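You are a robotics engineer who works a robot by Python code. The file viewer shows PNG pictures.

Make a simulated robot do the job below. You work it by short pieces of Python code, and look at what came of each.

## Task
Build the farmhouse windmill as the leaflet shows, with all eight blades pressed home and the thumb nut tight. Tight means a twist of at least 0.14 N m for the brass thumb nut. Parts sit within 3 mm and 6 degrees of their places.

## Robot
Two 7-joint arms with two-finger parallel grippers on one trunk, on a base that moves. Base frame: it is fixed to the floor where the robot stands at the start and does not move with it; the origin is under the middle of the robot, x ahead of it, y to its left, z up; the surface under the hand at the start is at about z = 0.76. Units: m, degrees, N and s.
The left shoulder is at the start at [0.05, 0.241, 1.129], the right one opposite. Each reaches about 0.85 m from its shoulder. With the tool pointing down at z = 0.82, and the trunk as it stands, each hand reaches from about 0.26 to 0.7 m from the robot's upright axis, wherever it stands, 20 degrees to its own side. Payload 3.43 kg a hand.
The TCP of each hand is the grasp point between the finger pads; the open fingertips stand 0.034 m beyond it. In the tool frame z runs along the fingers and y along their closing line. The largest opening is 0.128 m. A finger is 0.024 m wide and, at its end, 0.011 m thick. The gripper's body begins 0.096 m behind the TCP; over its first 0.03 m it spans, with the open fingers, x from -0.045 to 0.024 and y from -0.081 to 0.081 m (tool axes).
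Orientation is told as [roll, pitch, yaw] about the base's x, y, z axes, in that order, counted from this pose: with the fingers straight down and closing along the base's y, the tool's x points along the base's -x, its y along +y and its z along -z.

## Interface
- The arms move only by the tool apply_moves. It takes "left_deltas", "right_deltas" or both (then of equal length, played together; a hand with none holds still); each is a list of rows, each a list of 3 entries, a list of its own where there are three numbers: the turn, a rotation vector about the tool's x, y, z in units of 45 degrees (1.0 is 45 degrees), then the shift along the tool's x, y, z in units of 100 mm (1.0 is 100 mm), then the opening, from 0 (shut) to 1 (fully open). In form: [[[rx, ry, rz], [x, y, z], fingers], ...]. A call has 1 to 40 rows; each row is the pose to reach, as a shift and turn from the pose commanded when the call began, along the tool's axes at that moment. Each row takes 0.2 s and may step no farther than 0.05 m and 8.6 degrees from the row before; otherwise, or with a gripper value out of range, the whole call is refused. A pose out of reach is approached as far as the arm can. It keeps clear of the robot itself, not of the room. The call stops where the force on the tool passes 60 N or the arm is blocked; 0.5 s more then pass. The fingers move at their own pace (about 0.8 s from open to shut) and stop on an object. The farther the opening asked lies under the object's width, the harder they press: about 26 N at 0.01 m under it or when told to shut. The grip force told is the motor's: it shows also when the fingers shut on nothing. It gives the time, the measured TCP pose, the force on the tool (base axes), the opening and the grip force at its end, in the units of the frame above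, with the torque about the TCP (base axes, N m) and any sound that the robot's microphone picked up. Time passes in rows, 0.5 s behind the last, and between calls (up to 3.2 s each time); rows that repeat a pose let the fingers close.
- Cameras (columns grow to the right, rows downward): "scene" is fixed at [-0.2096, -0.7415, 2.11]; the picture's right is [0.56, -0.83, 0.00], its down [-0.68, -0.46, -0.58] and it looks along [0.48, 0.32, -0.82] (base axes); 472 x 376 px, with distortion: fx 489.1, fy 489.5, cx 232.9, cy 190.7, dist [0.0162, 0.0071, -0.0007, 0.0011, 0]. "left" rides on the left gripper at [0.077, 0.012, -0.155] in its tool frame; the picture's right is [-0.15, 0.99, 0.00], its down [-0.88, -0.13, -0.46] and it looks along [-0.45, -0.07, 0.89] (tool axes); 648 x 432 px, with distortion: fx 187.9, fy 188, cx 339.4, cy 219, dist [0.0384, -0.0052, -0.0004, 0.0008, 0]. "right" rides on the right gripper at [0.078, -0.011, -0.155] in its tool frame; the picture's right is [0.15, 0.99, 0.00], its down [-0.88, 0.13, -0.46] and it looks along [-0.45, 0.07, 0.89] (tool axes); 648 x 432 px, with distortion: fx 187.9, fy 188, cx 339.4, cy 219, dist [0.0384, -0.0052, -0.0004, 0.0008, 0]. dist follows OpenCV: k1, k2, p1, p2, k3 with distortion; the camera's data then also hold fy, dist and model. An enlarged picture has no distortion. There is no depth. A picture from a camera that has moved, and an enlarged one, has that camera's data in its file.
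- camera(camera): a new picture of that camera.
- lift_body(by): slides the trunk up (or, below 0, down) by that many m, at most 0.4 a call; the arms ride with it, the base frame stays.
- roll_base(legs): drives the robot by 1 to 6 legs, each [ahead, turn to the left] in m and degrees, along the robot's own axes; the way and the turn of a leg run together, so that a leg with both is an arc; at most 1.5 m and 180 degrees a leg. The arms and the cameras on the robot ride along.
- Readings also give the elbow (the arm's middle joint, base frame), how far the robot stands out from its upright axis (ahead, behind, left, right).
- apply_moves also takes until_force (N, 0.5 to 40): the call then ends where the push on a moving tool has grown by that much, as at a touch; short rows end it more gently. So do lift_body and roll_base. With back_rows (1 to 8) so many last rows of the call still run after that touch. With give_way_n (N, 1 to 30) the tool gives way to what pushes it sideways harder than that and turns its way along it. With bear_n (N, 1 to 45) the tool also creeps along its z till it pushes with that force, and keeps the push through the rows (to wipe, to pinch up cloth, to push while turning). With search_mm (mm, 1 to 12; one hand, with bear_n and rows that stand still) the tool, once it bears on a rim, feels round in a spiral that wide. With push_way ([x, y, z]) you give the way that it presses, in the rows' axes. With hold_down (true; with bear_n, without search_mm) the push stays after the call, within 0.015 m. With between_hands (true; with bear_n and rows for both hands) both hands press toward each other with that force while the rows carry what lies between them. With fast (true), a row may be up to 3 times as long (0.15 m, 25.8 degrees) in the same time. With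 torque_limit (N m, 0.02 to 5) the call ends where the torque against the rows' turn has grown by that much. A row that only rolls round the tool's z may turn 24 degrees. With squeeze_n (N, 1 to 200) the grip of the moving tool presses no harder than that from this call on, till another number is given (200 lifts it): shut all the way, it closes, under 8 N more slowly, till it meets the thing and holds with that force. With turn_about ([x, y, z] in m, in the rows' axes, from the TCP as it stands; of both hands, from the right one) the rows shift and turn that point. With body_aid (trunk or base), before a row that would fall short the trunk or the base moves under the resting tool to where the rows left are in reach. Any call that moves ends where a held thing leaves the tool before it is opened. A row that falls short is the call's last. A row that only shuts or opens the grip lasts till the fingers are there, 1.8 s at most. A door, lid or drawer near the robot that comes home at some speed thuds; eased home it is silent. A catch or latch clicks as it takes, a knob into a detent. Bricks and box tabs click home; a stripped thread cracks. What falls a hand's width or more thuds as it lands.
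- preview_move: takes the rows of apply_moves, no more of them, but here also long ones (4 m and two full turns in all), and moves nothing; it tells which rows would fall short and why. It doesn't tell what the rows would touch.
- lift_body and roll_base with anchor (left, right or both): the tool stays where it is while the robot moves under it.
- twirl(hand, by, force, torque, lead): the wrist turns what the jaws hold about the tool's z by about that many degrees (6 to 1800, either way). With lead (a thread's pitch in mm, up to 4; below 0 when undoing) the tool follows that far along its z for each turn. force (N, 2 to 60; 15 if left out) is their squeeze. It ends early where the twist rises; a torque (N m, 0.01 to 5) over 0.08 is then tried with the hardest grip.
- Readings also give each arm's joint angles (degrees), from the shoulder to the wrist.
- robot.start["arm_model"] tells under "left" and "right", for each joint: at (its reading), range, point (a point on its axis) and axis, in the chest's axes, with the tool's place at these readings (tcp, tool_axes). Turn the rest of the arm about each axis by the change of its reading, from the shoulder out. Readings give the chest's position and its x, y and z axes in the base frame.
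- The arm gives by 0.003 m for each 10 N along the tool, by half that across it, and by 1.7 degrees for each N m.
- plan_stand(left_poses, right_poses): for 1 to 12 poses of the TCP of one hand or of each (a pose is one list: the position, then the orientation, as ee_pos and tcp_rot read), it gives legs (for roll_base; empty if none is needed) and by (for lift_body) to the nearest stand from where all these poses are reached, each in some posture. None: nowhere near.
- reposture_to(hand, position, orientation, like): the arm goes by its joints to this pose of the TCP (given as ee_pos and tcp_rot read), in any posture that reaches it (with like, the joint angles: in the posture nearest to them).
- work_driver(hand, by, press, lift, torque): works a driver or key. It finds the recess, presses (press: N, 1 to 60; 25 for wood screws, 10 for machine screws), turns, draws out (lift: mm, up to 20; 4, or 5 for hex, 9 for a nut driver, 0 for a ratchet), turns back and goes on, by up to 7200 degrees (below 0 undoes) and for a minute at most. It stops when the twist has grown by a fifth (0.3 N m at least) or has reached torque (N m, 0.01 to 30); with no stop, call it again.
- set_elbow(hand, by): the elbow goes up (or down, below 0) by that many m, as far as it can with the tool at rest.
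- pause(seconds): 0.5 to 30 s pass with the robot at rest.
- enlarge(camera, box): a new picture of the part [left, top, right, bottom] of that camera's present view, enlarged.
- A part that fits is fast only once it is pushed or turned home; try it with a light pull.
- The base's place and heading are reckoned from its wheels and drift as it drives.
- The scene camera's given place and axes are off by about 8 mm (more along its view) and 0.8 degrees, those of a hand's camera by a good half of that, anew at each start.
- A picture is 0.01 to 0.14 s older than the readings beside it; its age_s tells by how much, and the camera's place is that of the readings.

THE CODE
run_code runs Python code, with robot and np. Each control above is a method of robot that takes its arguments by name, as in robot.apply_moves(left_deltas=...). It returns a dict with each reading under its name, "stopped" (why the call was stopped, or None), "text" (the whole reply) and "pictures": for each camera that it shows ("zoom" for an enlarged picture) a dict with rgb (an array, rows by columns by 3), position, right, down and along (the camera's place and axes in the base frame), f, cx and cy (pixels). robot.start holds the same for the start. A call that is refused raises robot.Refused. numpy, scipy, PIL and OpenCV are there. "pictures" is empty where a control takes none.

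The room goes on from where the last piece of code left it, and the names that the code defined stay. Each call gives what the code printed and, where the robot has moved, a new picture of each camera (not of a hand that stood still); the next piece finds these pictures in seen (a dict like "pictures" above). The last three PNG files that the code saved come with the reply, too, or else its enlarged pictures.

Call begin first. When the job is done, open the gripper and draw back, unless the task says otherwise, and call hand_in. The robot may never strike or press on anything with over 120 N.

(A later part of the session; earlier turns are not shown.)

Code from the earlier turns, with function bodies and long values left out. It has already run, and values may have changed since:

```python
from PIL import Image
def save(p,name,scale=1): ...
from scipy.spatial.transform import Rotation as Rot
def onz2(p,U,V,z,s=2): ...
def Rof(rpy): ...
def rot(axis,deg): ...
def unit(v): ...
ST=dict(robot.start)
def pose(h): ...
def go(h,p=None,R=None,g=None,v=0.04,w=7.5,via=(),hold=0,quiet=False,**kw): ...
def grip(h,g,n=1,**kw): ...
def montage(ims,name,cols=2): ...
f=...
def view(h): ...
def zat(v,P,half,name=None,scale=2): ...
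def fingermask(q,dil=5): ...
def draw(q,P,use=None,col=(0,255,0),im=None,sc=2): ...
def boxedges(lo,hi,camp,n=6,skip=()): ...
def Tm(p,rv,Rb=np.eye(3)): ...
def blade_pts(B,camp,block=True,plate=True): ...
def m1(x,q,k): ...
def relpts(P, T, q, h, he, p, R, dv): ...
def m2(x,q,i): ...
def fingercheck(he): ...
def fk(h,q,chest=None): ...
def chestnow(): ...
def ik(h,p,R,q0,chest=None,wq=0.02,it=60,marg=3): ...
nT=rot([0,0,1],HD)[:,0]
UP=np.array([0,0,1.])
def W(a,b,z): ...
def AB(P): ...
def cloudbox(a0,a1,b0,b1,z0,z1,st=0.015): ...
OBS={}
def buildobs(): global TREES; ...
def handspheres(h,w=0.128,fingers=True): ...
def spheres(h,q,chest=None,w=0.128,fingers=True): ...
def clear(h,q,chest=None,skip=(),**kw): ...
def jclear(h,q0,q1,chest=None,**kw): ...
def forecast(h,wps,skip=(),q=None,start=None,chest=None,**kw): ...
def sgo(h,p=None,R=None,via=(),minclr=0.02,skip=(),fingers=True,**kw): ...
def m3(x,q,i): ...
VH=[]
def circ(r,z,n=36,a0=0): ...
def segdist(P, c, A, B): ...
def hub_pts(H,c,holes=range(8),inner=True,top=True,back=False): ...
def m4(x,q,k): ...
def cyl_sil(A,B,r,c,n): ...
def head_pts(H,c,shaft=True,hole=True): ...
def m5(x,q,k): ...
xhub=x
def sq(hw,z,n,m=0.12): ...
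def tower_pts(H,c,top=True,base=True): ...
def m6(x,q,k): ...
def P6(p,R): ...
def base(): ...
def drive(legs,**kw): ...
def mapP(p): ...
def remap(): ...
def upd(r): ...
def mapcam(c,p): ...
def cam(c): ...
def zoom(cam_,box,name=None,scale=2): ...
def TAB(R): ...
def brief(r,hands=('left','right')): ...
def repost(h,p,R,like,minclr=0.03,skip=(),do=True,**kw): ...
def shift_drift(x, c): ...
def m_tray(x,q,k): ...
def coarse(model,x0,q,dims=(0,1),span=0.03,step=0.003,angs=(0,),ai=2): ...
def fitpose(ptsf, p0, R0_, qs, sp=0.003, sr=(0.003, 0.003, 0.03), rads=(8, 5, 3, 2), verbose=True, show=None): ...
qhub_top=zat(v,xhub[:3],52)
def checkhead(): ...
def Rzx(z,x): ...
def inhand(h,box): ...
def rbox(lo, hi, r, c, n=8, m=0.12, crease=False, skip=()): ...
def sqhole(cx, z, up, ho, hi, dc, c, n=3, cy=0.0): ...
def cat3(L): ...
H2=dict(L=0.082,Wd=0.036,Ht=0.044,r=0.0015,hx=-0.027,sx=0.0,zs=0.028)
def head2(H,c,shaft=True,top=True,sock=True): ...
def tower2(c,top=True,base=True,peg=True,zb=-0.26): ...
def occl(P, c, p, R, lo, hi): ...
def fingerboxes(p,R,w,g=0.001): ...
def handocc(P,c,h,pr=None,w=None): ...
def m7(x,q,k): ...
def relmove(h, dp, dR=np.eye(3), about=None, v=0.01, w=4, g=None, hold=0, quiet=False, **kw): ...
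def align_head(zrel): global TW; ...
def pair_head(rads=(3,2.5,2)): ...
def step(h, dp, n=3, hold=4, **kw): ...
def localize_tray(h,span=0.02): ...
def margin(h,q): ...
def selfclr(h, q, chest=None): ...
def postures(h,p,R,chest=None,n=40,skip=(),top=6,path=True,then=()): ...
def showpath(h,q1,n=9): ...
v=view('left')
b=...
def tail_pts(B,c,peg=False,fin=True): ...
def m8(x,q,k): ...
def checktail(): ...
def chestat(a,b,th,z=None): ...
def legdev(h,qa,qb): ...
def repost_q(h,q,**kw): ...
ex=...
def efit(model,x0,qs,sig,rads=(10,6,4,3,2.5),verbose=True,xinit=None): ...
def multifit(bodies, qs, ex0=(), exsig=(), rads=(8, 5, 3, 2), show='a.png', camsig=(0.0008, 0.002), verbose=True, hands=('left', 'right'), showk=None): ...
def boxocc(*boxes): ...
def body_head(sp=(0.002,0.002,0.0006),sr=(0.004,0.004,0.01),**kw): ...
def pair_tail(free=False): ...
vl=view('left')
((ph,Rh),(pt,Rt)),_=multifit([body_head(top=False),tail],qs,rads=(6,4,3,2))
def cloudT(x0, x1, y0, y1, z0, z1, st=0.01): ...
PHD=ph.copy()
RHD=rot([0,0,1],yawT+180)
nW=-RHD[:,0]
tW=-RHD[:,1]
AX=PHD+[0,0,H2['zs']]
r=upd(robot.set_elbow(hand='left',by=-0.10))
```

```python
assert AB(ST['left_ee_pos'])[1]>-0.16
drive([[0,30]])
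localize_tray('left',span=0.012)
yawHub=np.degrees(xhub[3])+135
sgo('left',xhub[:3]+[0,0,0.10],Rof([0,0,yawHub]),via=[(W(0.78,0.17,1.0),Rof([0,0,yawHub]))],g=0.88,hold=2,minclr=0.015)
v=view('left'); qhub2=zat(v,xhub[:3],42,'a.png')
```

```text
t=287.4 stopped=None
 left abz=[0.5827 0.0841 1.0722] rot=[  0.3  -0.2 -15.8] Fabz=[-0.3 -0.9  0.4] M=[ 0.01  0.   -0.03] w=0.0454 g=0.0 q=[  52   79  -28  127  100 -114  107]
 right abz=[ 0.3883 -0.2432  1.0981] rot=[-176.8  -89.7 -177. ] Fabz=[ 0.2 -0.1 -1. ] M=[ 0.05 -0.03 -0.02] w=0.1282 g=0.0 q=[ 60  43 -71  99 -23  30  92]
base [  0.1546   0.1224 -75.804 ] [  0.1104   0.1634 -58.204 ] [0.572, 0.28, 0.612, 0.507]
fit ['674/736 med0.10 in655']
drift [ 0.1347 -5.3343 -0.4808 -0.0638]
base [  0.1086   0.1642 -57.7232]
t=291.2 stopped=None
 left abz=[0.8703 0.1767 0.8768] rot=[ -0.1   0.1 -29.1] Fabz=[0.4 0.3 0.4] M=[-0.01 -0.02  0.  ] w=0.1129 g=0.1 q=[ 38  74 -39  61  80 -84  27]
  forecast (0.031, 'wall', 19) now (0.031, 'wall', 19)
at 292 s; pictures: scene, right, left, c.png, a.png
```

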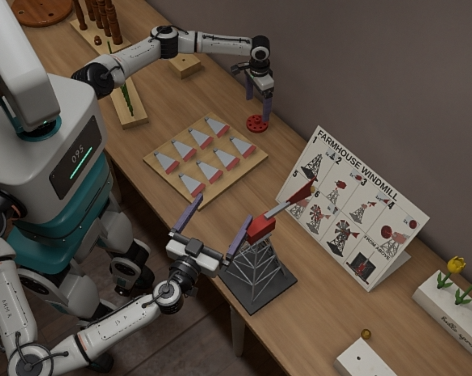

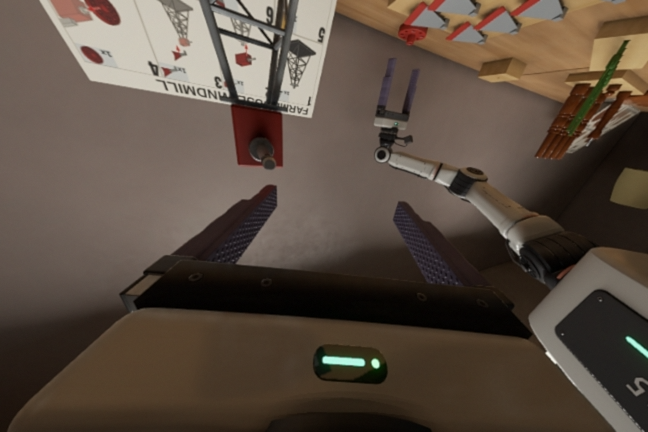

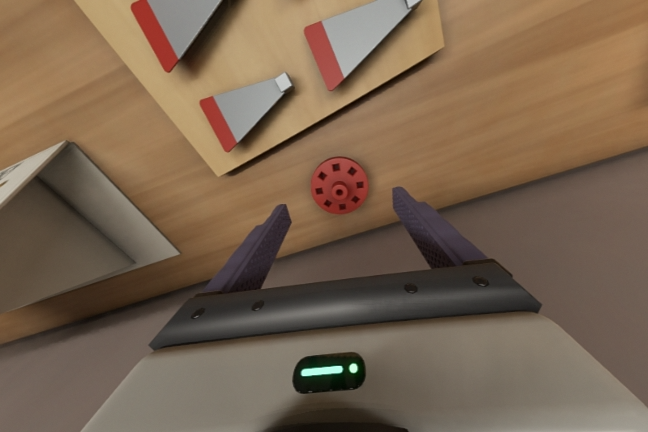

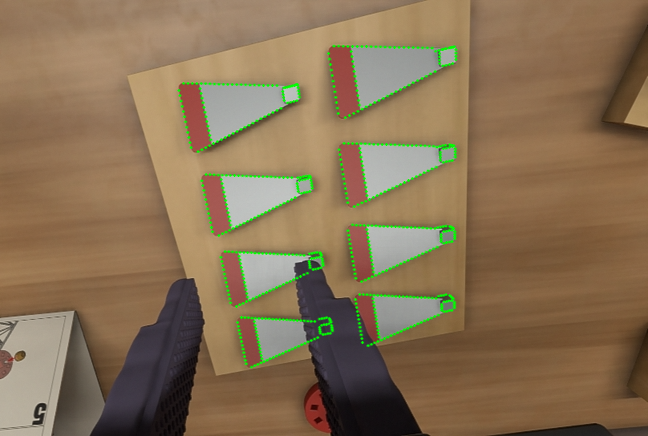

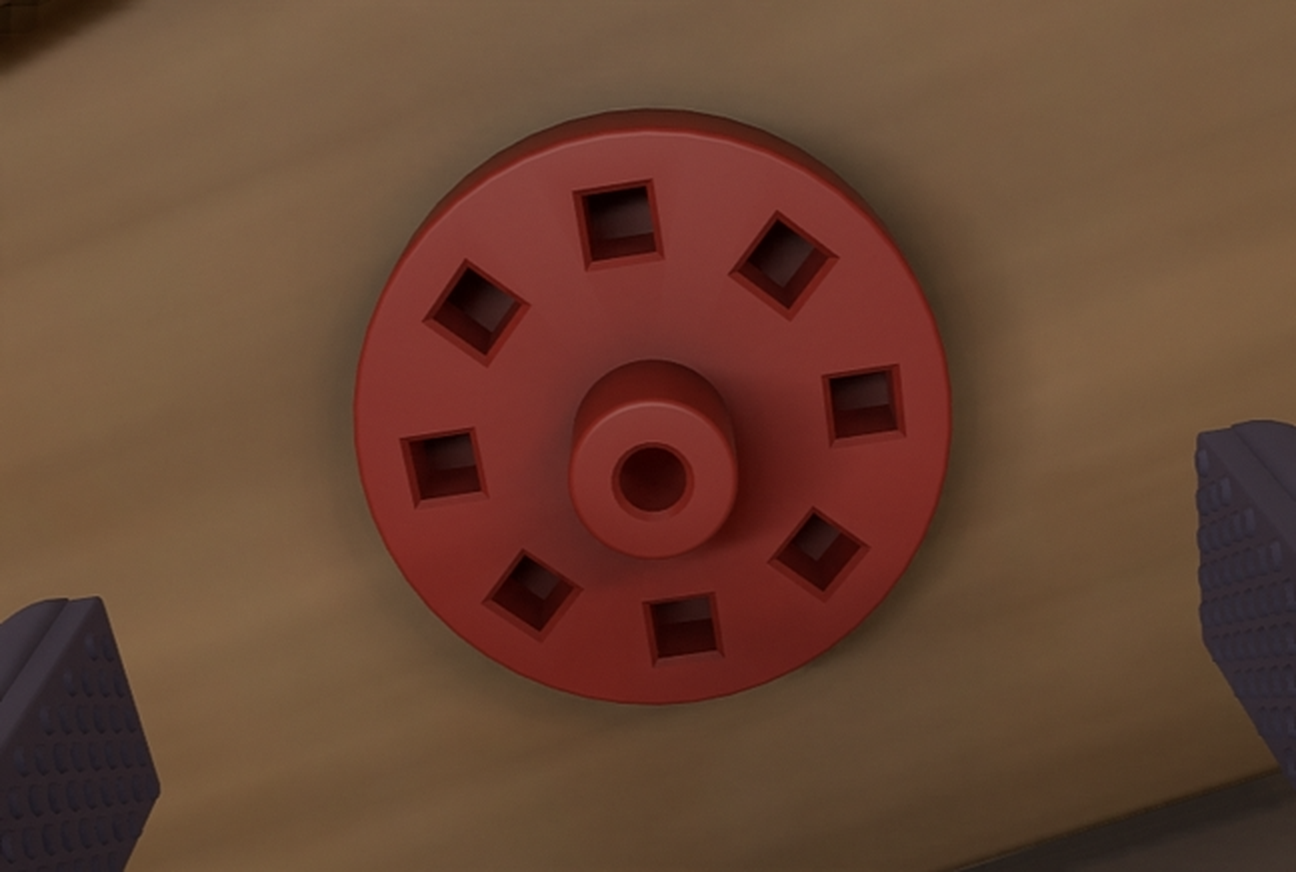

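```python
print(clear('right',ST['right_joint angles']))
p,R=pose('right'); go('right',p-R[:,2]*0.10+[0,0,0.02],v=0.02)
vr=view('right'); q=zat(vr,PHD+[0,0,0.02]-nW*0.03,40)
p_,R_,sd=fitpose(lambda c:head2(H2,c,sock=False),PHD,RHD,[q],sp=np.array([0.0015,0.003,0.0005]),sr=(0.005,0.005,0.02),rads=(12,8,5,3,2),show='b.png'); print(AB(p_),AB(PHD),Rot.from_matrix(R_).as_euler('xyz',degrees=True))
def drivecheck(legs):
    a,b,th=base(); best=(9,); poss=[]
    for d,t in legs:
        n=max(2,int(abs(d)/0.02+abs(t)/3))
        for i in range(n):
            th+=t/n/2; a+=d/n*np.cos(np.radians(th)); b+=d/n*np.sin(np.radians(th)); th+=t/n/2
            ch=chestat(a,b,th)
            for h in ('left','right'): best=min(best,clear(h,ST[h+'_joint angles'],ch,w=ST[h+'_gripper_width'])+(h,))
            body=np.array([[0.2,0.14],[0.2,-0.14],[0.1,0.21],[0.1,-0.21],[-0.15,0.21],[-0.15,-0.21],[-0.28,0.15],[-0.28,-0.15]])@rot([0,0,1],th)[:2,:2].T+[a,b]
            poss.append((body[:,0].max(),body[:,0].min()))
    poss=np.array(poss); print('drive: arms',best,'body a range',poss[:,1].min().round(3),poss[:,0].max().round(3),'end',np.round([a,b,th],3))
    return best[0],poss[:,0].max(),poss[:,1].min()
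_drive=drive
def drive(legs,minclr=0.04,**kw):
    c,amax,amin=drivecheck(legs)
    assert c>minclr and amax<0.345 and amin>-0.68
    return _drive(legs,**kw)
# a better hub model
H3=dict(Rd=0.041,td=0.016,rb=0.0105,hb=0.018,rh=0.029,ho=0.0053,hi=0.0043,dc=0.001,rbore=0.0043,r=0.001)
def rcirc(R_,z,up,r,c,n):
    # outline of a rounded rim: radius R_, face at height z looking along up
    P,T=circ(R_-r,z-up*r,n); e=P*[1,1,0]/(R_-r); w=c-P; we=(w*e).sum(1); wz=w[:,2]*up
    f=np.c_[wz,-we]; f/=np.linalg.norm(f,axis=1)[:,None]; f*=np.sign(f.sum(1))[:,None]
    sil=we*wz<0; f[~sil]=0.7071
    return P+r*(e*f[:,:1]+np.array([0,0,up])*f[:,1:]),T,sil&(np.abs(we)>0.03*np.linalg.norm(w,axis=1))
def hub2(H,c,holes=range(8),boss=True,back=True,rim=True):
    A=rcirc(H['Rd'],0,1,H['r'],c,48); B=rcirc(H['Rd'],-H['td'],-1,H['r'],c,48); L=[(A[0],A[1],A[2]&rim),(B[0],B[1],B[2]&back)]
    for k in range(8):
        Rk=rot([0,0,1],45*k); P,T,U=sqhole(H['rh'],0,1,H['ho'],H['hi'],H['dc'],Rk.T@c,3); L.append((P@Rk.T,T@Rk.T,U&(k in holes)))
    P,T,U=cat3(L); U&=segdist(P,c,np.zeros(3),np.array([0,0,H['hb']]))>H['rb']+0.001
    P3,T3=circ(H['rbore'],H['hb']-0.001,14); d=unit(c-[0,0,H['hb']])
    C=rcirc(H['rb'],H['hb'],1,H['r'],c,20)
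    return cat3([(P,T,U),(P3,T3,boss&((P3*[1,1,0]/H['rbore'])@d<0.5*d[2])&(d[2]>0.3)),(C[0],C[1],C[2]&boss)])
h3k=list(H3); qs=[qhub2,qhub_top]+[a[0] for a in VH]
def m9(x,q,k):
    H=dict(zip(h3k,x[4:14])); R=rot([0,0,1],np.degrees(x[3])); p=x[:3]+x[14+3*k:17+3*k]
    P,T,U=hub2(H,R.T@(q['position']-p)); return P@R.T+p,T@R.T,U
x0=np.r_[xhub[:2],0.7757,xhub[3],[H3[k] for k in h3k],np.zeros(6),xhub[13:]]; sig=np.r_[0.002,0.002,0.0003,0.02,0.0003,[0.0007]*4,[0.0004]*5,[0.001]*15]
x,sd=efit(m9,x0,qs,sig,rads=(10,7,5,3,2,2))
print(AB(x[:3]),np.degrees(x[3]),{k:round(float(a)*1000,2) for k,a in zip(h3k,x[4:14])},x[14:]*1000)
Image.fromarray(draw(qs[0],m9(x,qs[0],0)[0],m9(x,qs[0],0)[2],sc=1)).save('a.png')
```

```text
(0.021, 'head', 42)
t=293.3 stopped=None
 right abz=[ 0.2988 -0.2803  1.1185] rot=[ 175.8  -89.6 -169.1] Fabz=[ 0.4 -1.1  0. ] M=[-0.01  0.03  0.01] w=0.1282 g=0.0 q=[ 57  58 -65 103 -17  41  90]
fit ['80/80 med0.18 in67']
[ 0.4711 -0.2977  1.0192] [ 0.4712 -0.3002  1.019 ] [  0.087    0.1655 162.1416]
fit ['163/163 med0.07 in163', '158/165 med0.08 in155', '129/133 med0.11 in129', '141/147 med0.08 in138', '145/147 med0.11 in144']
[0.8715 0.175  0.7756] -164.15123894077942 {'Rd': 40.94, 'td': 15.8, 'rb': 10.6, 'hb': 18.08, 'rh': 29.0, 'ho': 5.01, 'hi': 4.26, 'dc': 0.93, 'rbore': 4.31, 'r': 0.83} [-0.0117  0.3021  0.5532  0.4897 -0.8845  0.1605 -0.0512  0.3529  0.1408  0.597   0.1691 -0.9647 -0.7517  0.0906 -0.5122]
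at 294 s; pictures: scene, right, b.png, a.png
```

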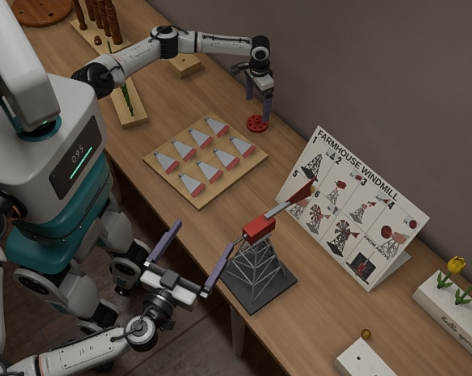

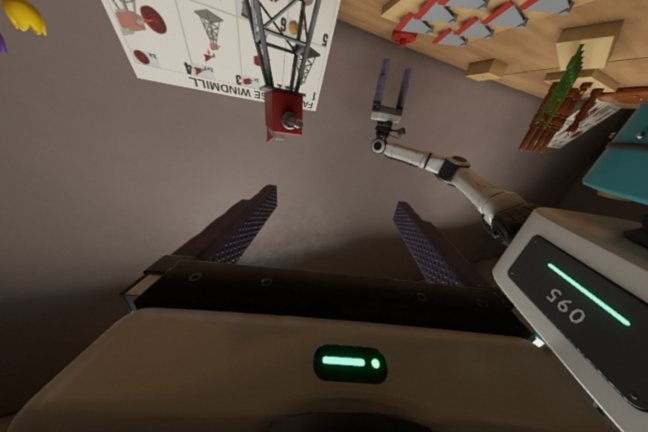

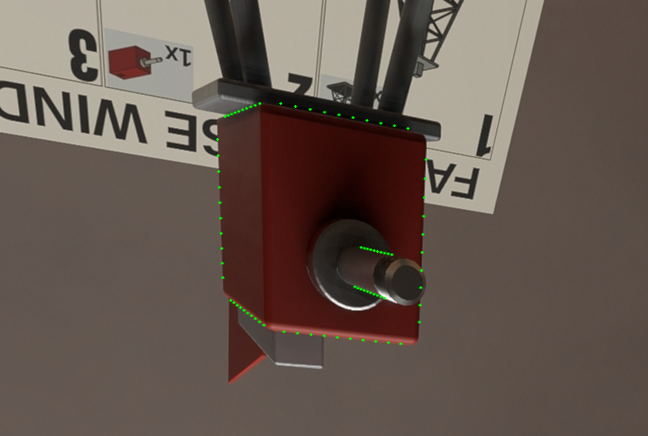

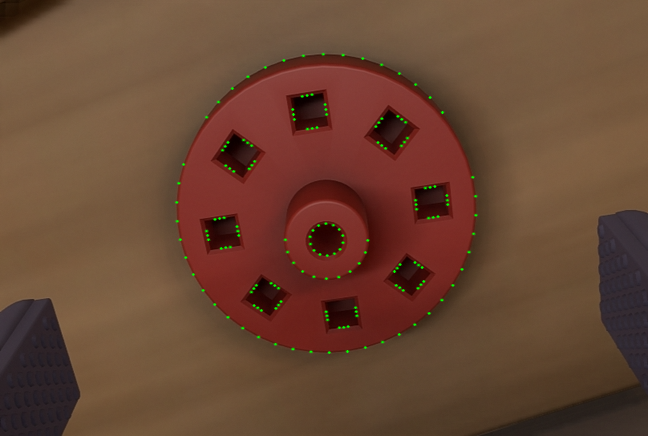

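```python
H3.update(Rd=0.041,td=0.016,rb=0.0106,hb=0.018,rh=0.029,ho=0.0051,hi=0.00426,dc=0.00095,rbore=0.0043,r=0.0009)
pHub=x[:3]+x[14:17]; RHub=rot([0,0,1],np.degrees(x[3])); Rg=Rof([0,0,np.degrees(x[3])+135])
def checkhub(zt):
    v=view('left'); q=zat(v,pHub,52)
    b=dict(p=pHub,R=RHub,sp=np.array([0.002,0.002,0.001]),sr=np.array([0.004,0.004,0.02]),f=lambda c,ex,k:hub2(H3,c))
    ((p,R),),_=multifit([b],[q],rads=(10,7,5,3,2)); e=v['Ra'].T@(p-v['pa'])
    print('hub in tool',e*1000,np.degrees(Rot.from_matrix((Rg.T@RHub).T@v['Ra'].T@R).as_rotvec())); assert efit.inl>0.8
    return e,v['Ra'].T@R
go('left',pHub+[0,0,0.021+0.035],Rg,v=0.015,hold=2,quiet=True)
e,_=checkhub(0)
r=relmove('left',pose('left')[1]@(e-[0,0,0.021]),v=0.008,until_force=4); assert not r['stopped']
e,_=checkhub(0); assert abs(e[0])<0.002
grip('left',0.0,2); assert ST['left_gripper_width']>0.075
relmove('left',np.array([0,0,0.07])-nT*0.01,v=0.015,hold=3)
def hub_inhand(h,p0,R0_,show='a.png'):
    v=view(h); q=zat(v,v['pa']+v['Ra']@p0,52)
    b=dict(p=v['pa']+v['Ra']@p0,R=v['Ra']@R0_,sp=0.001,sr=0.01,f=lambda c,ex,k:hub2(H3,c))
    ((p,R),),_=multifit([b],[q],rads=(8,5,3,2),show=show); e=v['Ra'].T@(p-v['pa']); Rr=v['Ra'].T@R
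    print('hub in tool',e*1000,'axis',Rr[:,2]); return e,Rr
pUt,RUt=hub_inhand('left',e*[1,0,1],Rg.T@RHub)
```

```text
fit ['161/161 med0.08 in160']
hub in tool [-0.8163 -0.6931 55.6253] [ 0.1624 -0.2313  0.1262]
t=297.2 stopped=None
 left abz=[0.872  0.1718 0.7964] rot=[  0.4   0.  -29.4] Fabz=[-0.2 -0.5 -0.8] M=[-0.03 -0.02  0.02] w=0.1129 g=0.0 q=[ 36  66 -41  50  76 -76  23]
fit ['150/150 med0.11 in146']
hub in tool [ 1.3522  2.5095 20.0482] [ 0.1574 -0.2324  0.122 ]
t=298.8 stopped=None
 left abz=[0.8719 0.1719 0.7963] rot=[  0.4   0.  -29.3] Fabz=[ 1.2 -0.3  0.8] M=[-0.06 -0.01  0.02] w=0.0807 g=26.4 q=[ 36  66 -41  51  76 -76  23]
t=300.5 stopped=None
 left abz=[0.8614 0.1731 0.8658] rot=[  0.4   0.  -29.3] Fabz=[ 0.6 -0.8 -1.5] M=[-0.02  0.03  0.01] w=0.0807 g=26.0 q=[ 37  75 -41  63  80 -82  29]
fit ['141/141 med0.09 in138']
hub in tool [ 1.2967  0.0473 19.9753] axis [-0.0015  0.0044 -1.    ]
at 301 s; pictures: scene, left, a.png
```

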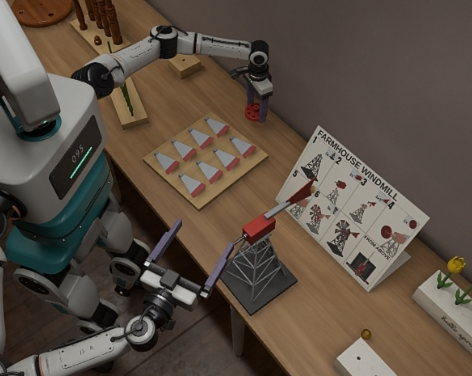

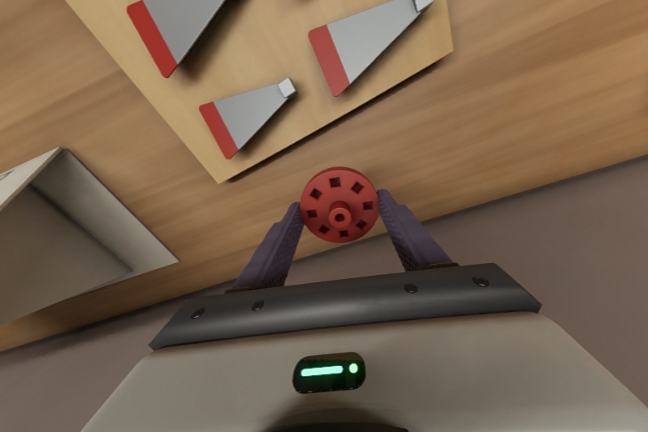

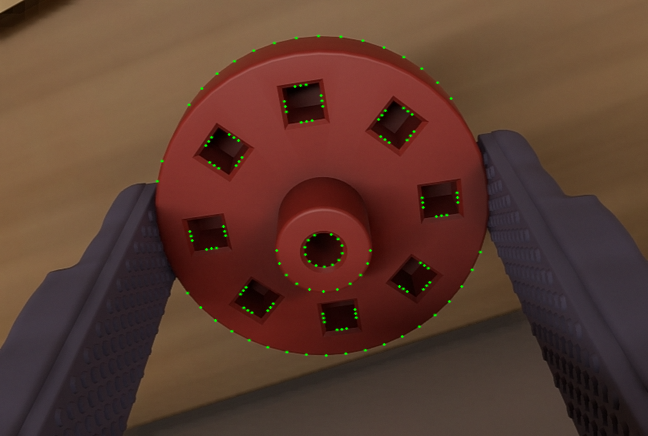

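```python
def RB(x,y,z):
    cp,cR=chestnow(); return np.r_[(cp+cR@[x,y,0])[:2],z]
def hdg(): return ST['robot x, y, heading'][2]
sgo('left',RB(0.40,0.25,1.06),Rof([0,-10,hdg()]),via=[(W(0.76,0.15,1.0),Rof([0,0,-45]))],v=0.035)
sgo('right',RB(0.38,-0.20,1.10),Rof([0,-45,hdg()+25]),v=0.035)
ch4=chestat(-0.27,-0.2,0)
for nm,xd in (('cam up',UP),('cam down',-UP),('cam left',tW)):
    R=Rzx(nW,xd); print('left',nm); postures('left',AX-nW*0.17,R,chest=ch4,n=12,top=2,path=False,then=[(AX-nW*0.085,None)],skip=('shaft',))
for nm,xd in (('cam up',UP),('cam down',-UP)):
    R=Rzx(nW,xd); print('right',nm); postures('right',AX-nW*0.18,R,chest=ch4,n=12,top=2,path=False,then=[(AX-nW*0.12,None)],skip=('shaft',))
drivecheck([[0,102.7],[-0.53,0],[0,-45]])
```

```text
t=304.3 stopped=None
 left abz=[ 0.5358 -0.0391  1.0632] rot=[ -0.4 -10.2 -75. ] Fabz=[ 0.3 -0.   0.1] M=[0.01 0.08 0.02] w=0.0807 g=25.6 q=[  78   59  -58  124   88 -107   62]
  forecast (0.057, 'wall', 24) now (0.193, 'tower', 44)
Traceback (most recent call last):
  File "code90", line 6, in <module>
    sgo('right',RB(0.38,-0.20,1.10),Rof([0,-45,hdg()+25]),v=0.035)
    ~~~^^^^^^^^^^^^^^^^^^^^^^^^^^^^^^^^^^^^^^^^^^^^^^^^^^^^^^^^^^^
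  File "code28", line 18, in sgo
    if not t.startswith('every row'): raise Exception(t)
                                      ^^^^^^^^^^^^^^^^^^
Exception: right hand would fall short: row 7, 8, 9 (row 7: joint 4, 6, 7 at its end (1 is at the shoulder); short by 0.014 m and 7.0 degrees; the last pose is in reach with the trunk moved by -0.1 m; with body_aid the robot looks for a place from which the rows are in reach)
at 304 s; pictures: scene, left
```

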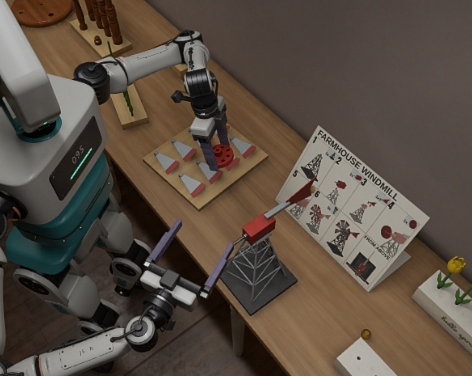

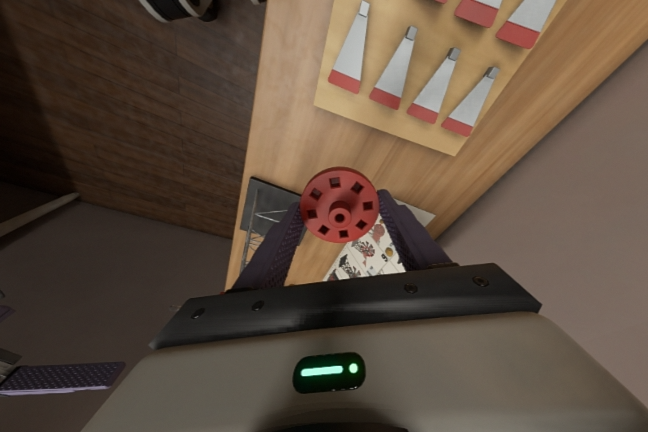

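```python
sgo('right',RB(0.35,-0.06,1.14),v=0.035)
ch4=chestat(-0.27,-0.2,0)
for nm,xd in (('cam up',UP),('cam down',-UP),('cam left',tW)):
    R=Rzx(nW,xd); print('left',nm); postures('left',AX-nW*0.17,R,chest=ch4,n=12,top=2,path=False,then=[(AX-nW*0.085,None)],skip=('shaft',))
for nm,xd in (('cam up',UP),('cam down',-UP)):
    R=Rzx(nW,xd); print('right',nm); postures('right',AX-nW*0.18,R,chest=ch4,n=12,top=2,path=False,then=[(AX-nW*0.12,None)],skip=('shaft',))
drivecheck([[0,102.7],[-0.53,0],[0,-45]])
```

```text
t=305.6 stopped=None
 right abz=[ 0.2447 -0.1645  1.1405] rot=[-175.4  -89.8 -178.1] Fabz=[-0.3  1.1 -0.4] M=[ 0.01  0.01 -0.03] w=0.1282 g=0.1 q=[ 49  74 -62 133 -13  26  87]
  forecast (0.066, 'shaft', 44) now (0.128, 'shaft', 44)
left cam up
[ 54  -4 -83  86 -36 -86 -96] marg 16 (0.039, 'head', 44) self 0.05 elbow [ 0.03 -0.    1.03] path None
[  24  -17  -52   86  -66  -60 -117] marg 4 (0.039, 'head', 44) self -0.04 elbow [-0.09 -0.06  0.95] path None
left cam down
[  74   -5 -104   86  -14  -95  103] marg 15 (0.039, 'head', 45) self 0.08 elbow [ 0.07 -0.01  1.12] path None
[ 41  -7 -70  86 -49 -77  74] marg 12 (0.039, 'head', 45) self 0.02 elbow [-0.01 -0.02  0.98] path None
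left cam left
[ 56  -4 -85  86 -34 -87  -4] marg 16 (0.011, 'tower', 44) self 0.06 elbow [ 0.04 -0.    1.04] path None
[ 25 -16 -54  86 -64 -62 -26] marg 5 (0.011, 'tower', 44) self -0.04 elbow [-0.08 -0.06  0.95] path None
right cam up
[  33   27  -60  118  -41  -71 -108] marg 26 (0.059, 'head', 44) self 0.10 elbow [-0.06 -0.57  0.98] path None
[ 54  33 -84 118 -33 -82 -91] marg 26 (0.059, 'head', 44) self 0.12 elbow [-0.   -0.59  1.05] path None
right cam down
[ 28  25 -55 118 -42 -67  68] marg 26 (0.059, 'head', 45) self 0.09 elbow [-0.08 -0.56  0.96] path None
[  24   22  -51  118  137   64 -115] marg 23 (0.059, 'head', 45) self 0.08 elbow [-0.09 -0.54  0.95] path None
drive: arms (0.015, 'head', 18, 'right') body a range -0.584 0.353 end [-0.266 -0.21  -0.023]
at 306 s; pictures: scene, right
```

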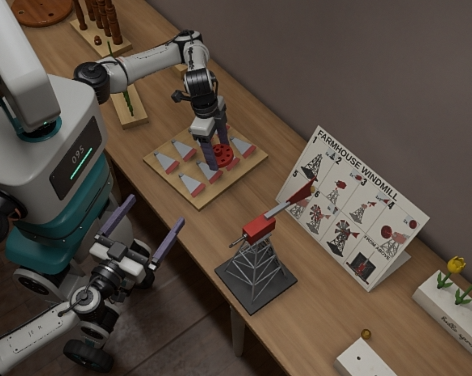

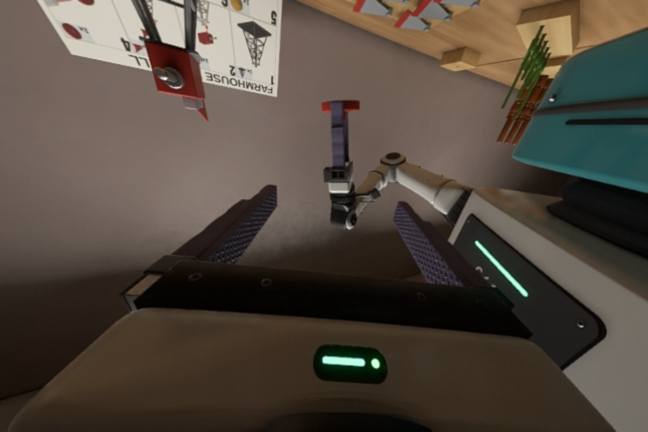

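```python
r=upd(robot.set_elbow(hand='right',by=-0.15)); brief(r,('right',)); print(ST['stands out'],AB(ST['right_elbow']),AB(ST['left_elbow']))
drive([[-0.2,0]])
sgo('left',RB(0.40,0.15,1.12),Rof([0,-50,hdg()-45]),v=0.035)
vb=view('left'); save(vb['full'],'a.png',2); print(ST['stands out'])
```

```text
t=307.4 stopped=None
 right abz=[ 0.2449 -0.1645  1.1402] rot=[ 169.1  -89.7 -162.4] Fabz=[0.4 0.2 0.7] M=[-0.02 -0.01  0.  ] w=0.1282 g=0.1 q=[ 10  45 -11 132 -64  48 131]
[0.431, 0.28, 0.567, 0.532] [-0.2223 -0.1689  1.0011] [0.6476 0.2406 1.1862]
drive: arms (0.144, 'shaft', 44, 'right') body a range -0.275 0.329 end [  0.002   0.333 -57.723]
t=309.3 stopped=None
 left abz=[0.428  0.1316 1.0634] rot=[ -0.2 -10.3 -74.7] Fabz=[ 0.1  0.5 -0.8] M=[-0.01  0.01 -0.05] w=0.0807 g=26.1 q=[  77   59  -58  124   87 -106   62]
 right abz=[0.1372 0.0061 1.1395] rot=[-177.   -89.8 -176.2] Fabz=[-0.4  0.2  0. ] M=[ 0.02 -0.03  0.  ] w=0.1282 g=0.1 q=[ 10  45 -11 132 -64  48 131]
base [  0.1023   0.3218 -75.0232] [  0.0002   0.3377 -57.4232] [0.431, 0.28, 0.566, 0.532]
t=311.5 stopped=None
 left abz=[0.34   0.0793 1.12  ] rot=[   0.2  -50.2 -120.2] Fabz=[-0.5 -0.1 -1.6] M=[-0.02  0.03 -0.05] w=0.0807 g=25.8 q=[ 63  74 -46 143  81 -60  25]
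  forecast (0.143, 'stems', 18) now (0.141, 'stems', 18)
[0.459, 0.28, 0.601, 0.532]
at 312 s; pictures: scene, right, left, a.png
```

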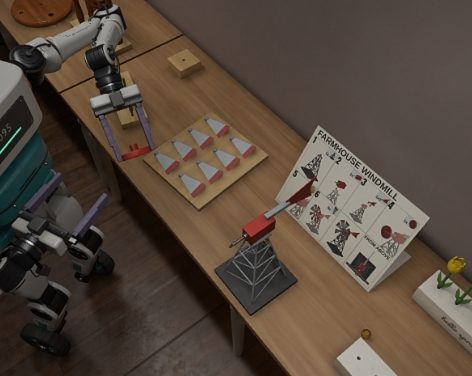

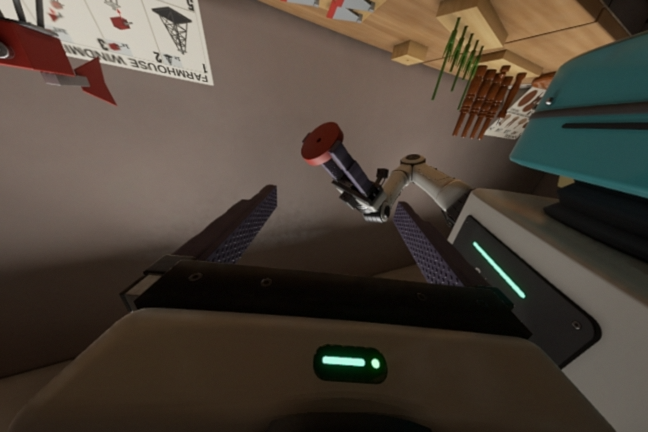

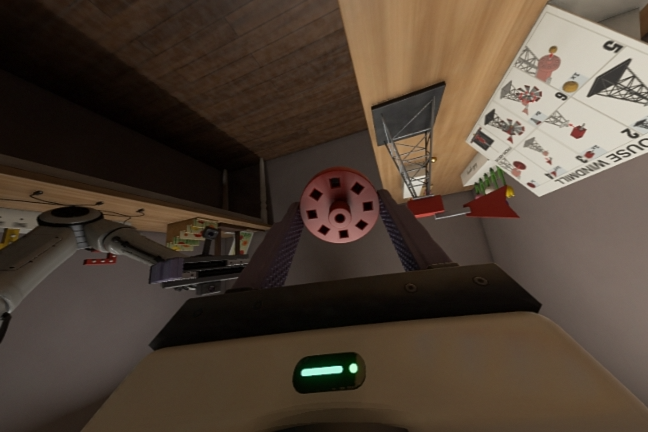

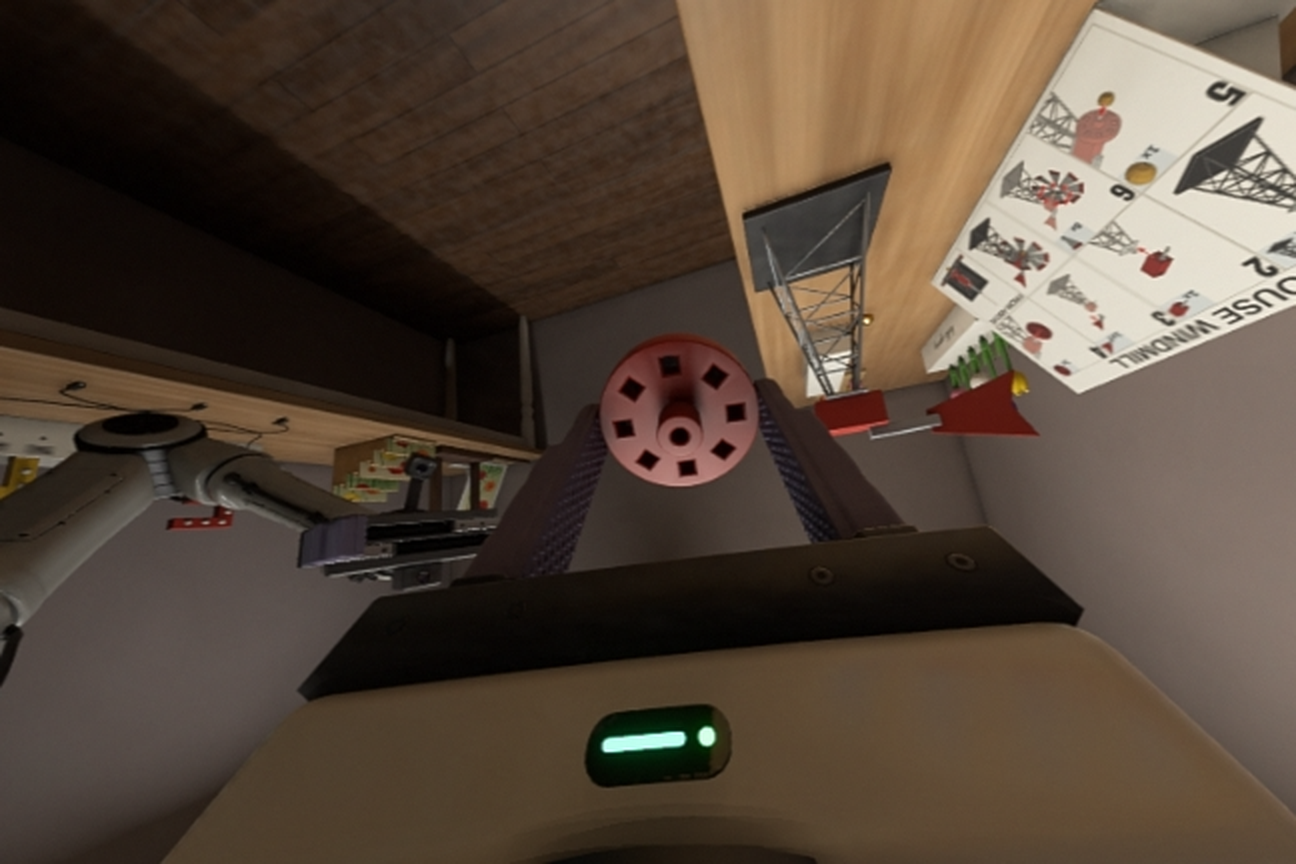

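```python
for uv in ((0,347),(300,405),(535,455)): print(AB(onz2(vb['cam'],*uv,0.76)))
print('end wall',AB(onz2(vb['cam'],620,292,0.0)))
OBS['rear']=np.vstack([cloudbox(-0.80,-0.74,-1.3,1.0,0.68,0.77,0.03),cloudbox(-0.82,-0.80,-1.3,1.0,0.77,1.2,0.03)]); buildobs()
for th_,d_ in ((-101,0.70),(-104,0.71),(-106,0.72)):
    drivecheck([[0,th_-base()[2]],[d_,0],[0,-th_]])
```

```text
[-0.7475  0.012   0.76  ]
[-0.7316 -0.3422  0.76  ]
[-0.7577 -1.2264  0.76  ]
end wall [-0.2798 -1.3032  0.    ]
drive: arms (0.047, 'head', 18, 'left') body a range -0.451 0.235 end [-0.134 -0.349  0.   ]
drive: arms (0.051, 'head', 18, 'left') body a range -0.49 0.24 end [-0.172 -0.351  0.   ]
drive: arms (0.056, 'head', 18, 'left') body a range -0.516 0.243 end [-0.199 -0.354  0.   ]
at 312 s; pictures: none, as the robot has not moved
```

```python
sgo('left',RB(0.42,0.18,1.10),Rof([0,-45,hdg()-35]),v=0.035,quiet=True)
r=upd(robot.set_elbow(hand='left',by=0.08)); brief(r,('left',)); print(ST['stands out'],AB(ST['left_elbow']))
c=drivecheck([[0,-105-base()[2]],[0.70,0],[0,105]])
if c[0]>0.06:
    drive([[0,-104.3-base()[2]],[0.70,0]],minclr=0.06)
```

```text
t=314.8 stopped=None
 left abz=[0.3772 0.077  1.0996] rot=[  -0.2  -44.9 -109.8] Fabz=[-0.   0.4 -0.6] M=[ 0.02 -0.03 -0.01] w=0.0807 g=26.0 q=[ 120   75 -109  141   77  -53   38]
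[0.477, 0.28, 0.598, 0.532] [0.5285 0.5093 1.2548]
drive: arms (0.046, 'shaft', 45, 'left') body a range -0.499 0.242 end [-0.181 -0.338  0.   ]
at 315 s; pictures: scene, right, left
```

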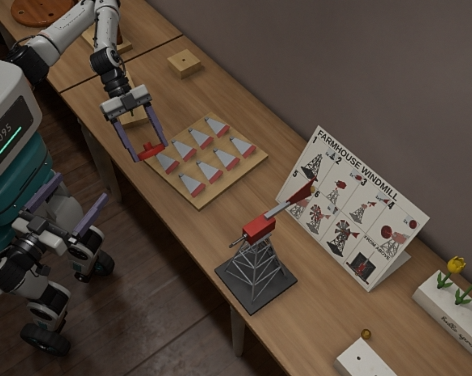

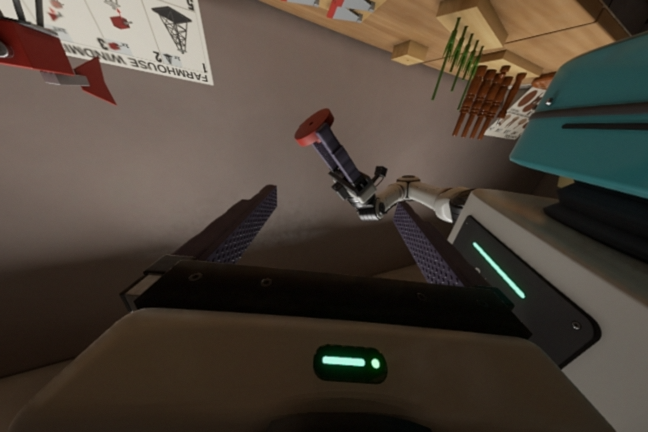

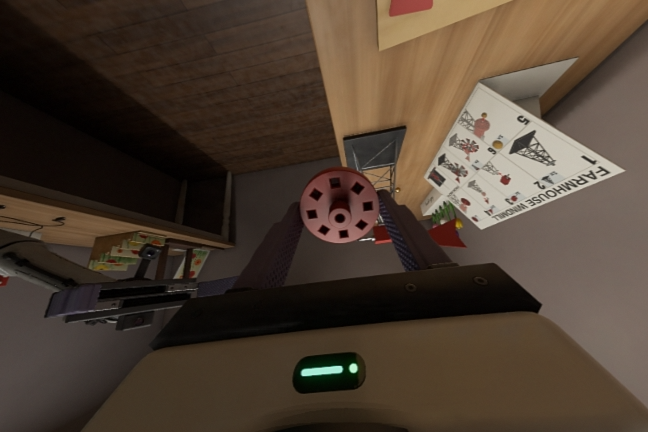

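```python
legs=[[0,-104.5-base()[2]],[0.76,0],[0,55],[-0.11,0],[0,49.5]]
c=drivecheck(legs); assert c[0]>0.065
drive(legs[:2],minclr=0.065)
drive([[0,-49.5-base()[2]],[-0.11,0],[0,49.5]],minclr=0.065)
```

```text
drive: arms (0.069, 'rear', 18, 'right') body a range -0.579 0.241 end [-0.262 -0.314 -0.   ]
drive: arms (0.069, 'rear', 18, 'right') body a range -0.419 0.241 end [  -0.19    -0.398 -104.5  ]
t=320.9 stopped=None
 left abz=[-0.1013 -0.8406  1.0996] rot=[  -0.2  -44.8 -155.5] Fabz=[-0.3 -0.4 -0.8] M=[ 0.    0.02 -0.04] w=0.0807 g=25.6 q=[ 120   75 -108  140   78  -53   38]
 right abz=[-0.3198 -0.7164  1.1396] rot=[171.3 -89.7 150. ] Fabz=[-0.3  0.  -0.4] M=[-0.01  0.01  0.02] w=0.1282 g=0.1 q=[ 10  45 -11 132 -64  48 131]
base [  -0.2856   -0.3154 -121.0232] [  -0.1768   -0.387  -103.4232] [0.478, 0.28, 0.598, 0.533]
drive: arms (0.083, 'rear', 18, 'right') body a range -0.566 0.059 end [-0.248 -0.303  0.   ]
t=326.9 stopped=None
 left abz=[ 0.1777 -0.1332  1.1001] rot=[ -0.2 -44.9 -53.4] Fabz=[ 0.3  0.5 -2.1] M=[0.01 0.02 0.01] w=0.0807 g=26.1 q=[ 120   75 -108  140   78  -53   38]
 right abz=[ 0.1028 -0.3721  1.1404] rot=[-178.7  -89.8 -117.9] Fabz=[-0.1  0.1  0. ] M=[-0.01  0.03  0.  ] w=0.1282 g=0.1 q=[ 10  45 -11 132 -64  48 131]
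base [ -0.3242  -0.2138 -18.5232] [-0.2444 -0.3019 -0.9232] [0.478, 0.28, 0.598, 0.533]
at 327 s; pictures: scene, right, left
```

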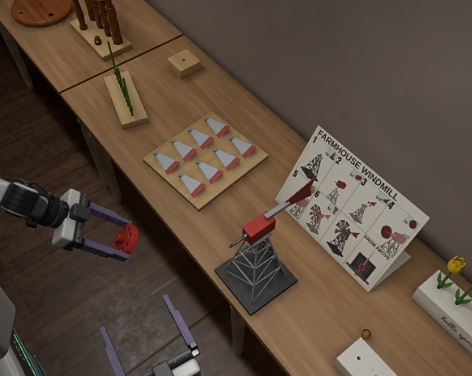

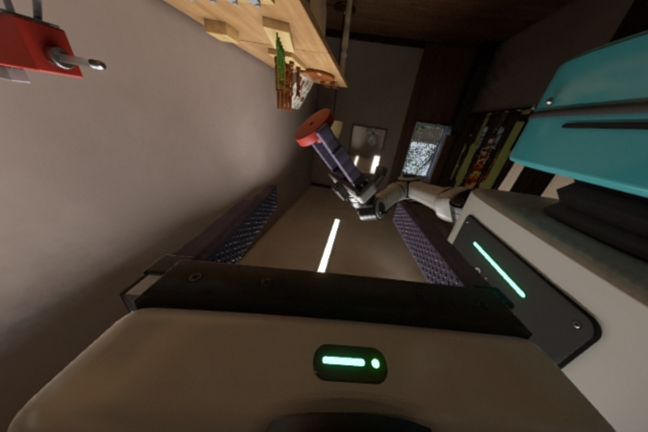

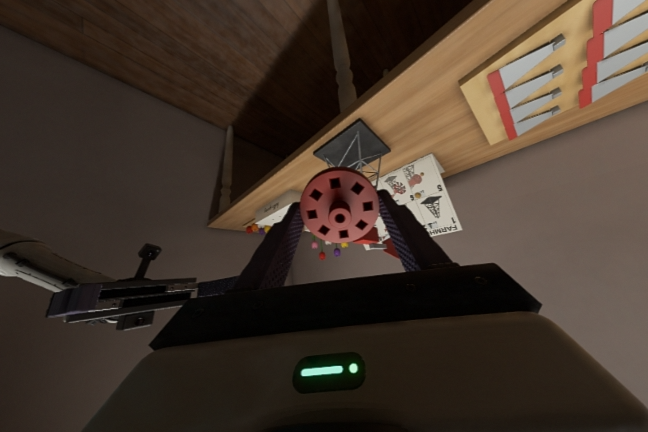

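```python
yawTW=-18.7; TWc=PHD-nW*0.0011+[0,0,0.0005]
def body_tower(**kw): return dict(p=TWc,R=rot([0,0,1],yawTW),sp=1e-6,sr=1e-6,f=lambda c,ex,k:tower2(c,**kw))
def localize(h,span=0.02,tray=True,head=False,show='c.png',extra_occ=None):
    v=view(h); c0=np.array([0.45,-0.3,0.78]); qs=[]
    def mk(x,q,k):
        Rz=rot([0,0,1],np.degrees(x[2])); c=q['position']
        if 'P' not in q:
            if q['what']=='tray': P,T,U=m_tray(np.zeros(4),q,0)
            elif q['what']=='base':
                Rt=rot([0,0,1],yawTW); P,T,U=tower2(Rt.T@(c-TWc),top=False,peg=False); P=P@Rt.T+TWc; T=T@Rt.T
            else:
                P,T,U=head2(H2,RHD.T@(c-PHD),sock=False,top=False); P=P@RHD.T+PHD; T=T@RHD.T
            U=U&~handocc(P,c,'left')&~handocc(P,c,'right')
            if extra_occ: U&=~extra_occ(P,c)
            q['P']=(P,T,U)
        P,T,U=q['P']; return (P-c0)@Rz.T+c0+np.r_[x[:2],x[3]],T@Rz.T,U
    for what,P,half in (('base',TWc-[0,0,0.25],50),('tray',[0.62,-0.03,0.78],75),('head',PHD+[0,0,0.02],45)):
        if (what=='tray' and not tray) or (what=='head' and not head): continue
        q=zat(v,P,half); q['what']=what; qs.append(q)
    x=coarse(mk,np.zeros(4),qs[0],span=span,step=0.002,angs=(0,))
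    x,sd=efit(mk,np.zeros(4),qs[:1],np.array([0.02,0.02,0.02,0.0005]),rads=(8,5,3),xinit=x)
    x,sd=efit(mk,np.zeros(4),qs,np.array([0.02,0.02,0.02,0.0005]),rads=(10,6,4,2.5),xinit=x); print('drift',x*[1000,1000,57.3,1000])
    montage([draw(q,mk(x,q,0)[0],mk(x,q,0)[2],sc=1) for q in qs],show)
    assert efit.inl>0.5
    shift_drift(x,c0); print('base',base())
pL,RL=pose('left')
localize('left',extra_occ=lambda P,c:occl(P,c,pL,RL,[-0.042,-0.042,0.0],[0.042,0.042,0.038]))
Rl=Rzx(W(0.42,0.9,0),[0,0,-1]); pl=W(0.315,-0.46,1.10)
sgo('right',pl,Rl,via=[(W(0.2,-0.48,1.12),None)],hold=2,v=0.035,minclr=0.04)
vr=view('right'); print(AB(vr['cam']['position'])); qr=zat(vr,AX-nW*0.06,45,'a.png',1)
```

```text
fit ['61/62 med0.16 in46']
fit ['54/62 med2.11 in12', '604/736 med0.23 in581']
drift [11.1835 -6.3512 -0.4022 -1.1817]
base [-0.2559 -0.3046 -0.5211]
t=329.8 stopped=None
 right abz=[ 0.3175 -0.4603  1.0981] rot=[ 90.1 -89.8 -42.4] Fabz=[-1.1  0.4 -0.5] M=[ 0.    0.   -0.01] w=0.1282 g=0.0 q=[ 31  35 -16  90 -64  55 116]
  forecast (0.147, 'shaft', 45) now (0.145, 'head', 44)
[ 0.2607 -0.6051  1.019 ]
at 330 s; pictures: scene, right, c.png, a.png
```

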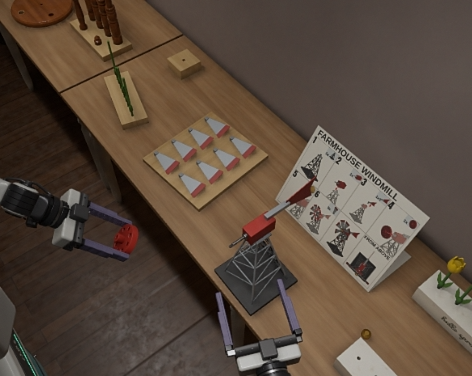

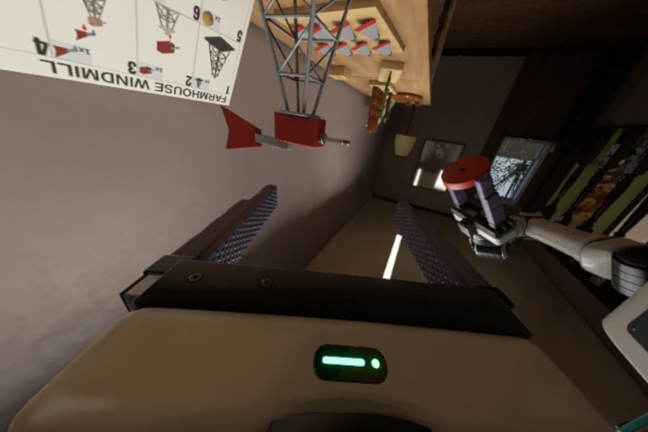

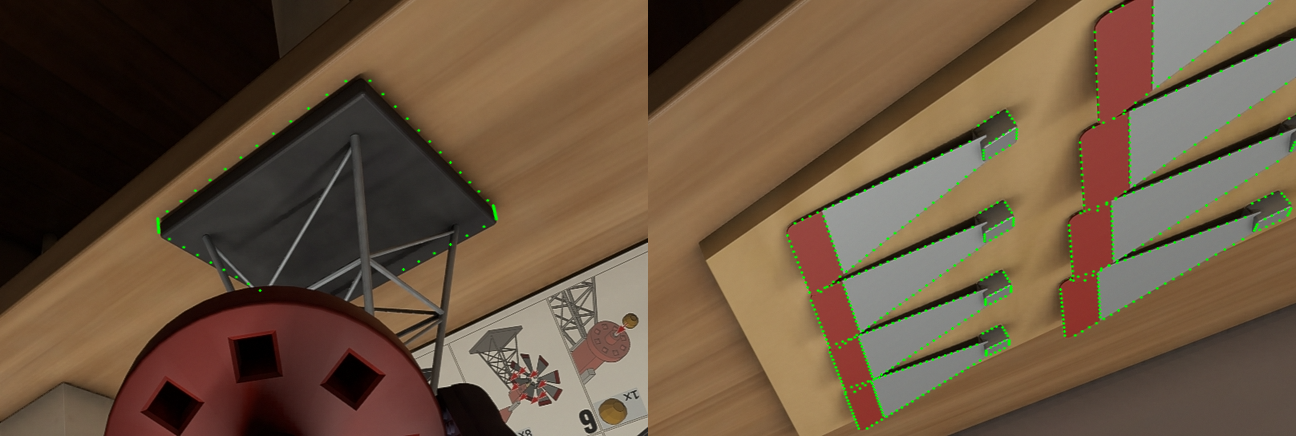

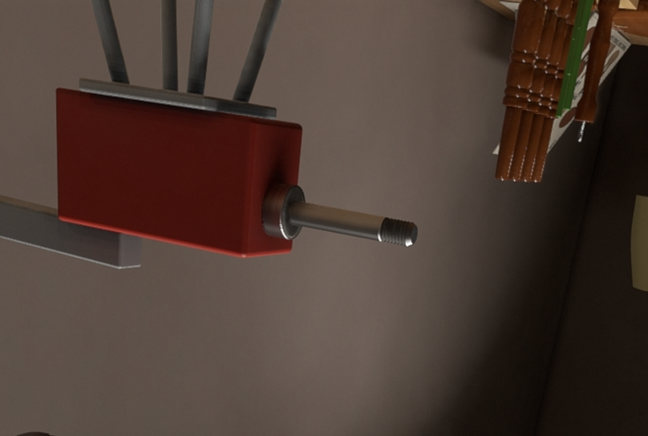

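```python
pL,RL=pose('left')
sgo('left',W(0.20,-0.26,1.13),Rzx(nW,-UP),v=0.03,hold=2,minclr=0.04)
def head3(c,**kw):
    # head with its collar, shaft and tip
    A=head2(H2,c,sock=False,top=False,**kw)
    Ps,Ts=cyl_sil(np.array([0.0425,0,H2['zs']]),np.array([0.048,0,H2['zs']]),0.009,c,3)
    P,T=circ(0.0028,0,10); Pt=np.c_[np.full(10,SH['xt']),P[:,0],P[:,1]+H2['zs']]; Tt=np.c_[np.zeros(10),T[:,0],T[:,1]]
    d=unit(c-[SH['xt'],0,H2['zs']]); U=(P[:,0]*d[1]+P[:,1]*d[2])<-0.001*np.hypot(d[1],d[2]) if d[0]<0.8 else np.ones(10,bool)
    return cat3([A,(Ps,Ts,np.zeros(6,bool)),(Pt,Tt,U&kw.get('shaft',True))])
SH=dict(xt=0.096)
vl=view('left'); vr=view('right')
qs=[zat(vl,AX-nW*0.05,36),zat(vr,AX-nW*0.04,42)]
def hubocc(P,c):
    d=c-P; o=np.zeros(len(P),bool)
    for z,r in ((0,0.042),(-0.016,0.042),(-0.008,0.042),(0.018,0.0115),(0.009,0.0115)):
        t=(z-P[:,2])/d[:,2]; X=P+d*t[:,None]; o|=(t>1e-4)&(t<1)&(np.hypot(X[:,0],X[:,1])<r)
    return o
def f(c,ex,k):
    SH['xt']=ex[0]; return head3(c)
b=body_head(sp=(0.003,0.003,0.001),sr=(0.004,0.004,0.02)); b['f']=f
hb=dict(p=vl['pa']+vl['Ra']@pUt,R=vl['Ra']@RUt,sp=1e-5,sr=1e-5,f=lambda c,ex,k:(lambda A:(A[0],A[1],A[2]&False))(hub2(H3,c)),occ=hubocc)
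((ph,Rh),_),ex=multifit([b,hb],qs,[0.096],[0.001],rads=(14,10,6,4,3,2)); SH['xt']=ex[0]
print(AB(ph),Rot.from_matrix(Rh).as_euler('xyz',degrees=True),ex,multifit.x[-6:]*1000)
```

```text
Traceback (most recent call last):
  File "code97", line 3, in <module>
    sgo('left',W(0.20,-0.26,1.13),Rzx(nW,-UP),v=0.03,hold=2,minclr=0.04)
    ~~~^^^^^^^^^^^^^^^^^^^^^^^^^^^^^^^^^^^^^^^^^^^^^^^^^^^^^^^^^^^^^^^^^
  File "code28", line 18, in sgo
    if not t.startswith('every row'): raise Exception(t)
                                      ^^^^^^^^^^^^^^^^^^
Exception: left hand would fall short: row 1, 2, 3, 4, 5, 6, 7 (row 1: joint 4 at its end (1 is at the shoulder); short by 0.006 m and 2.0 degrees; another posture of the arm reaches the last pose; with body_aid the robot looks for a place from which the rows are in reach)
at 330 s; pictures: scene
```

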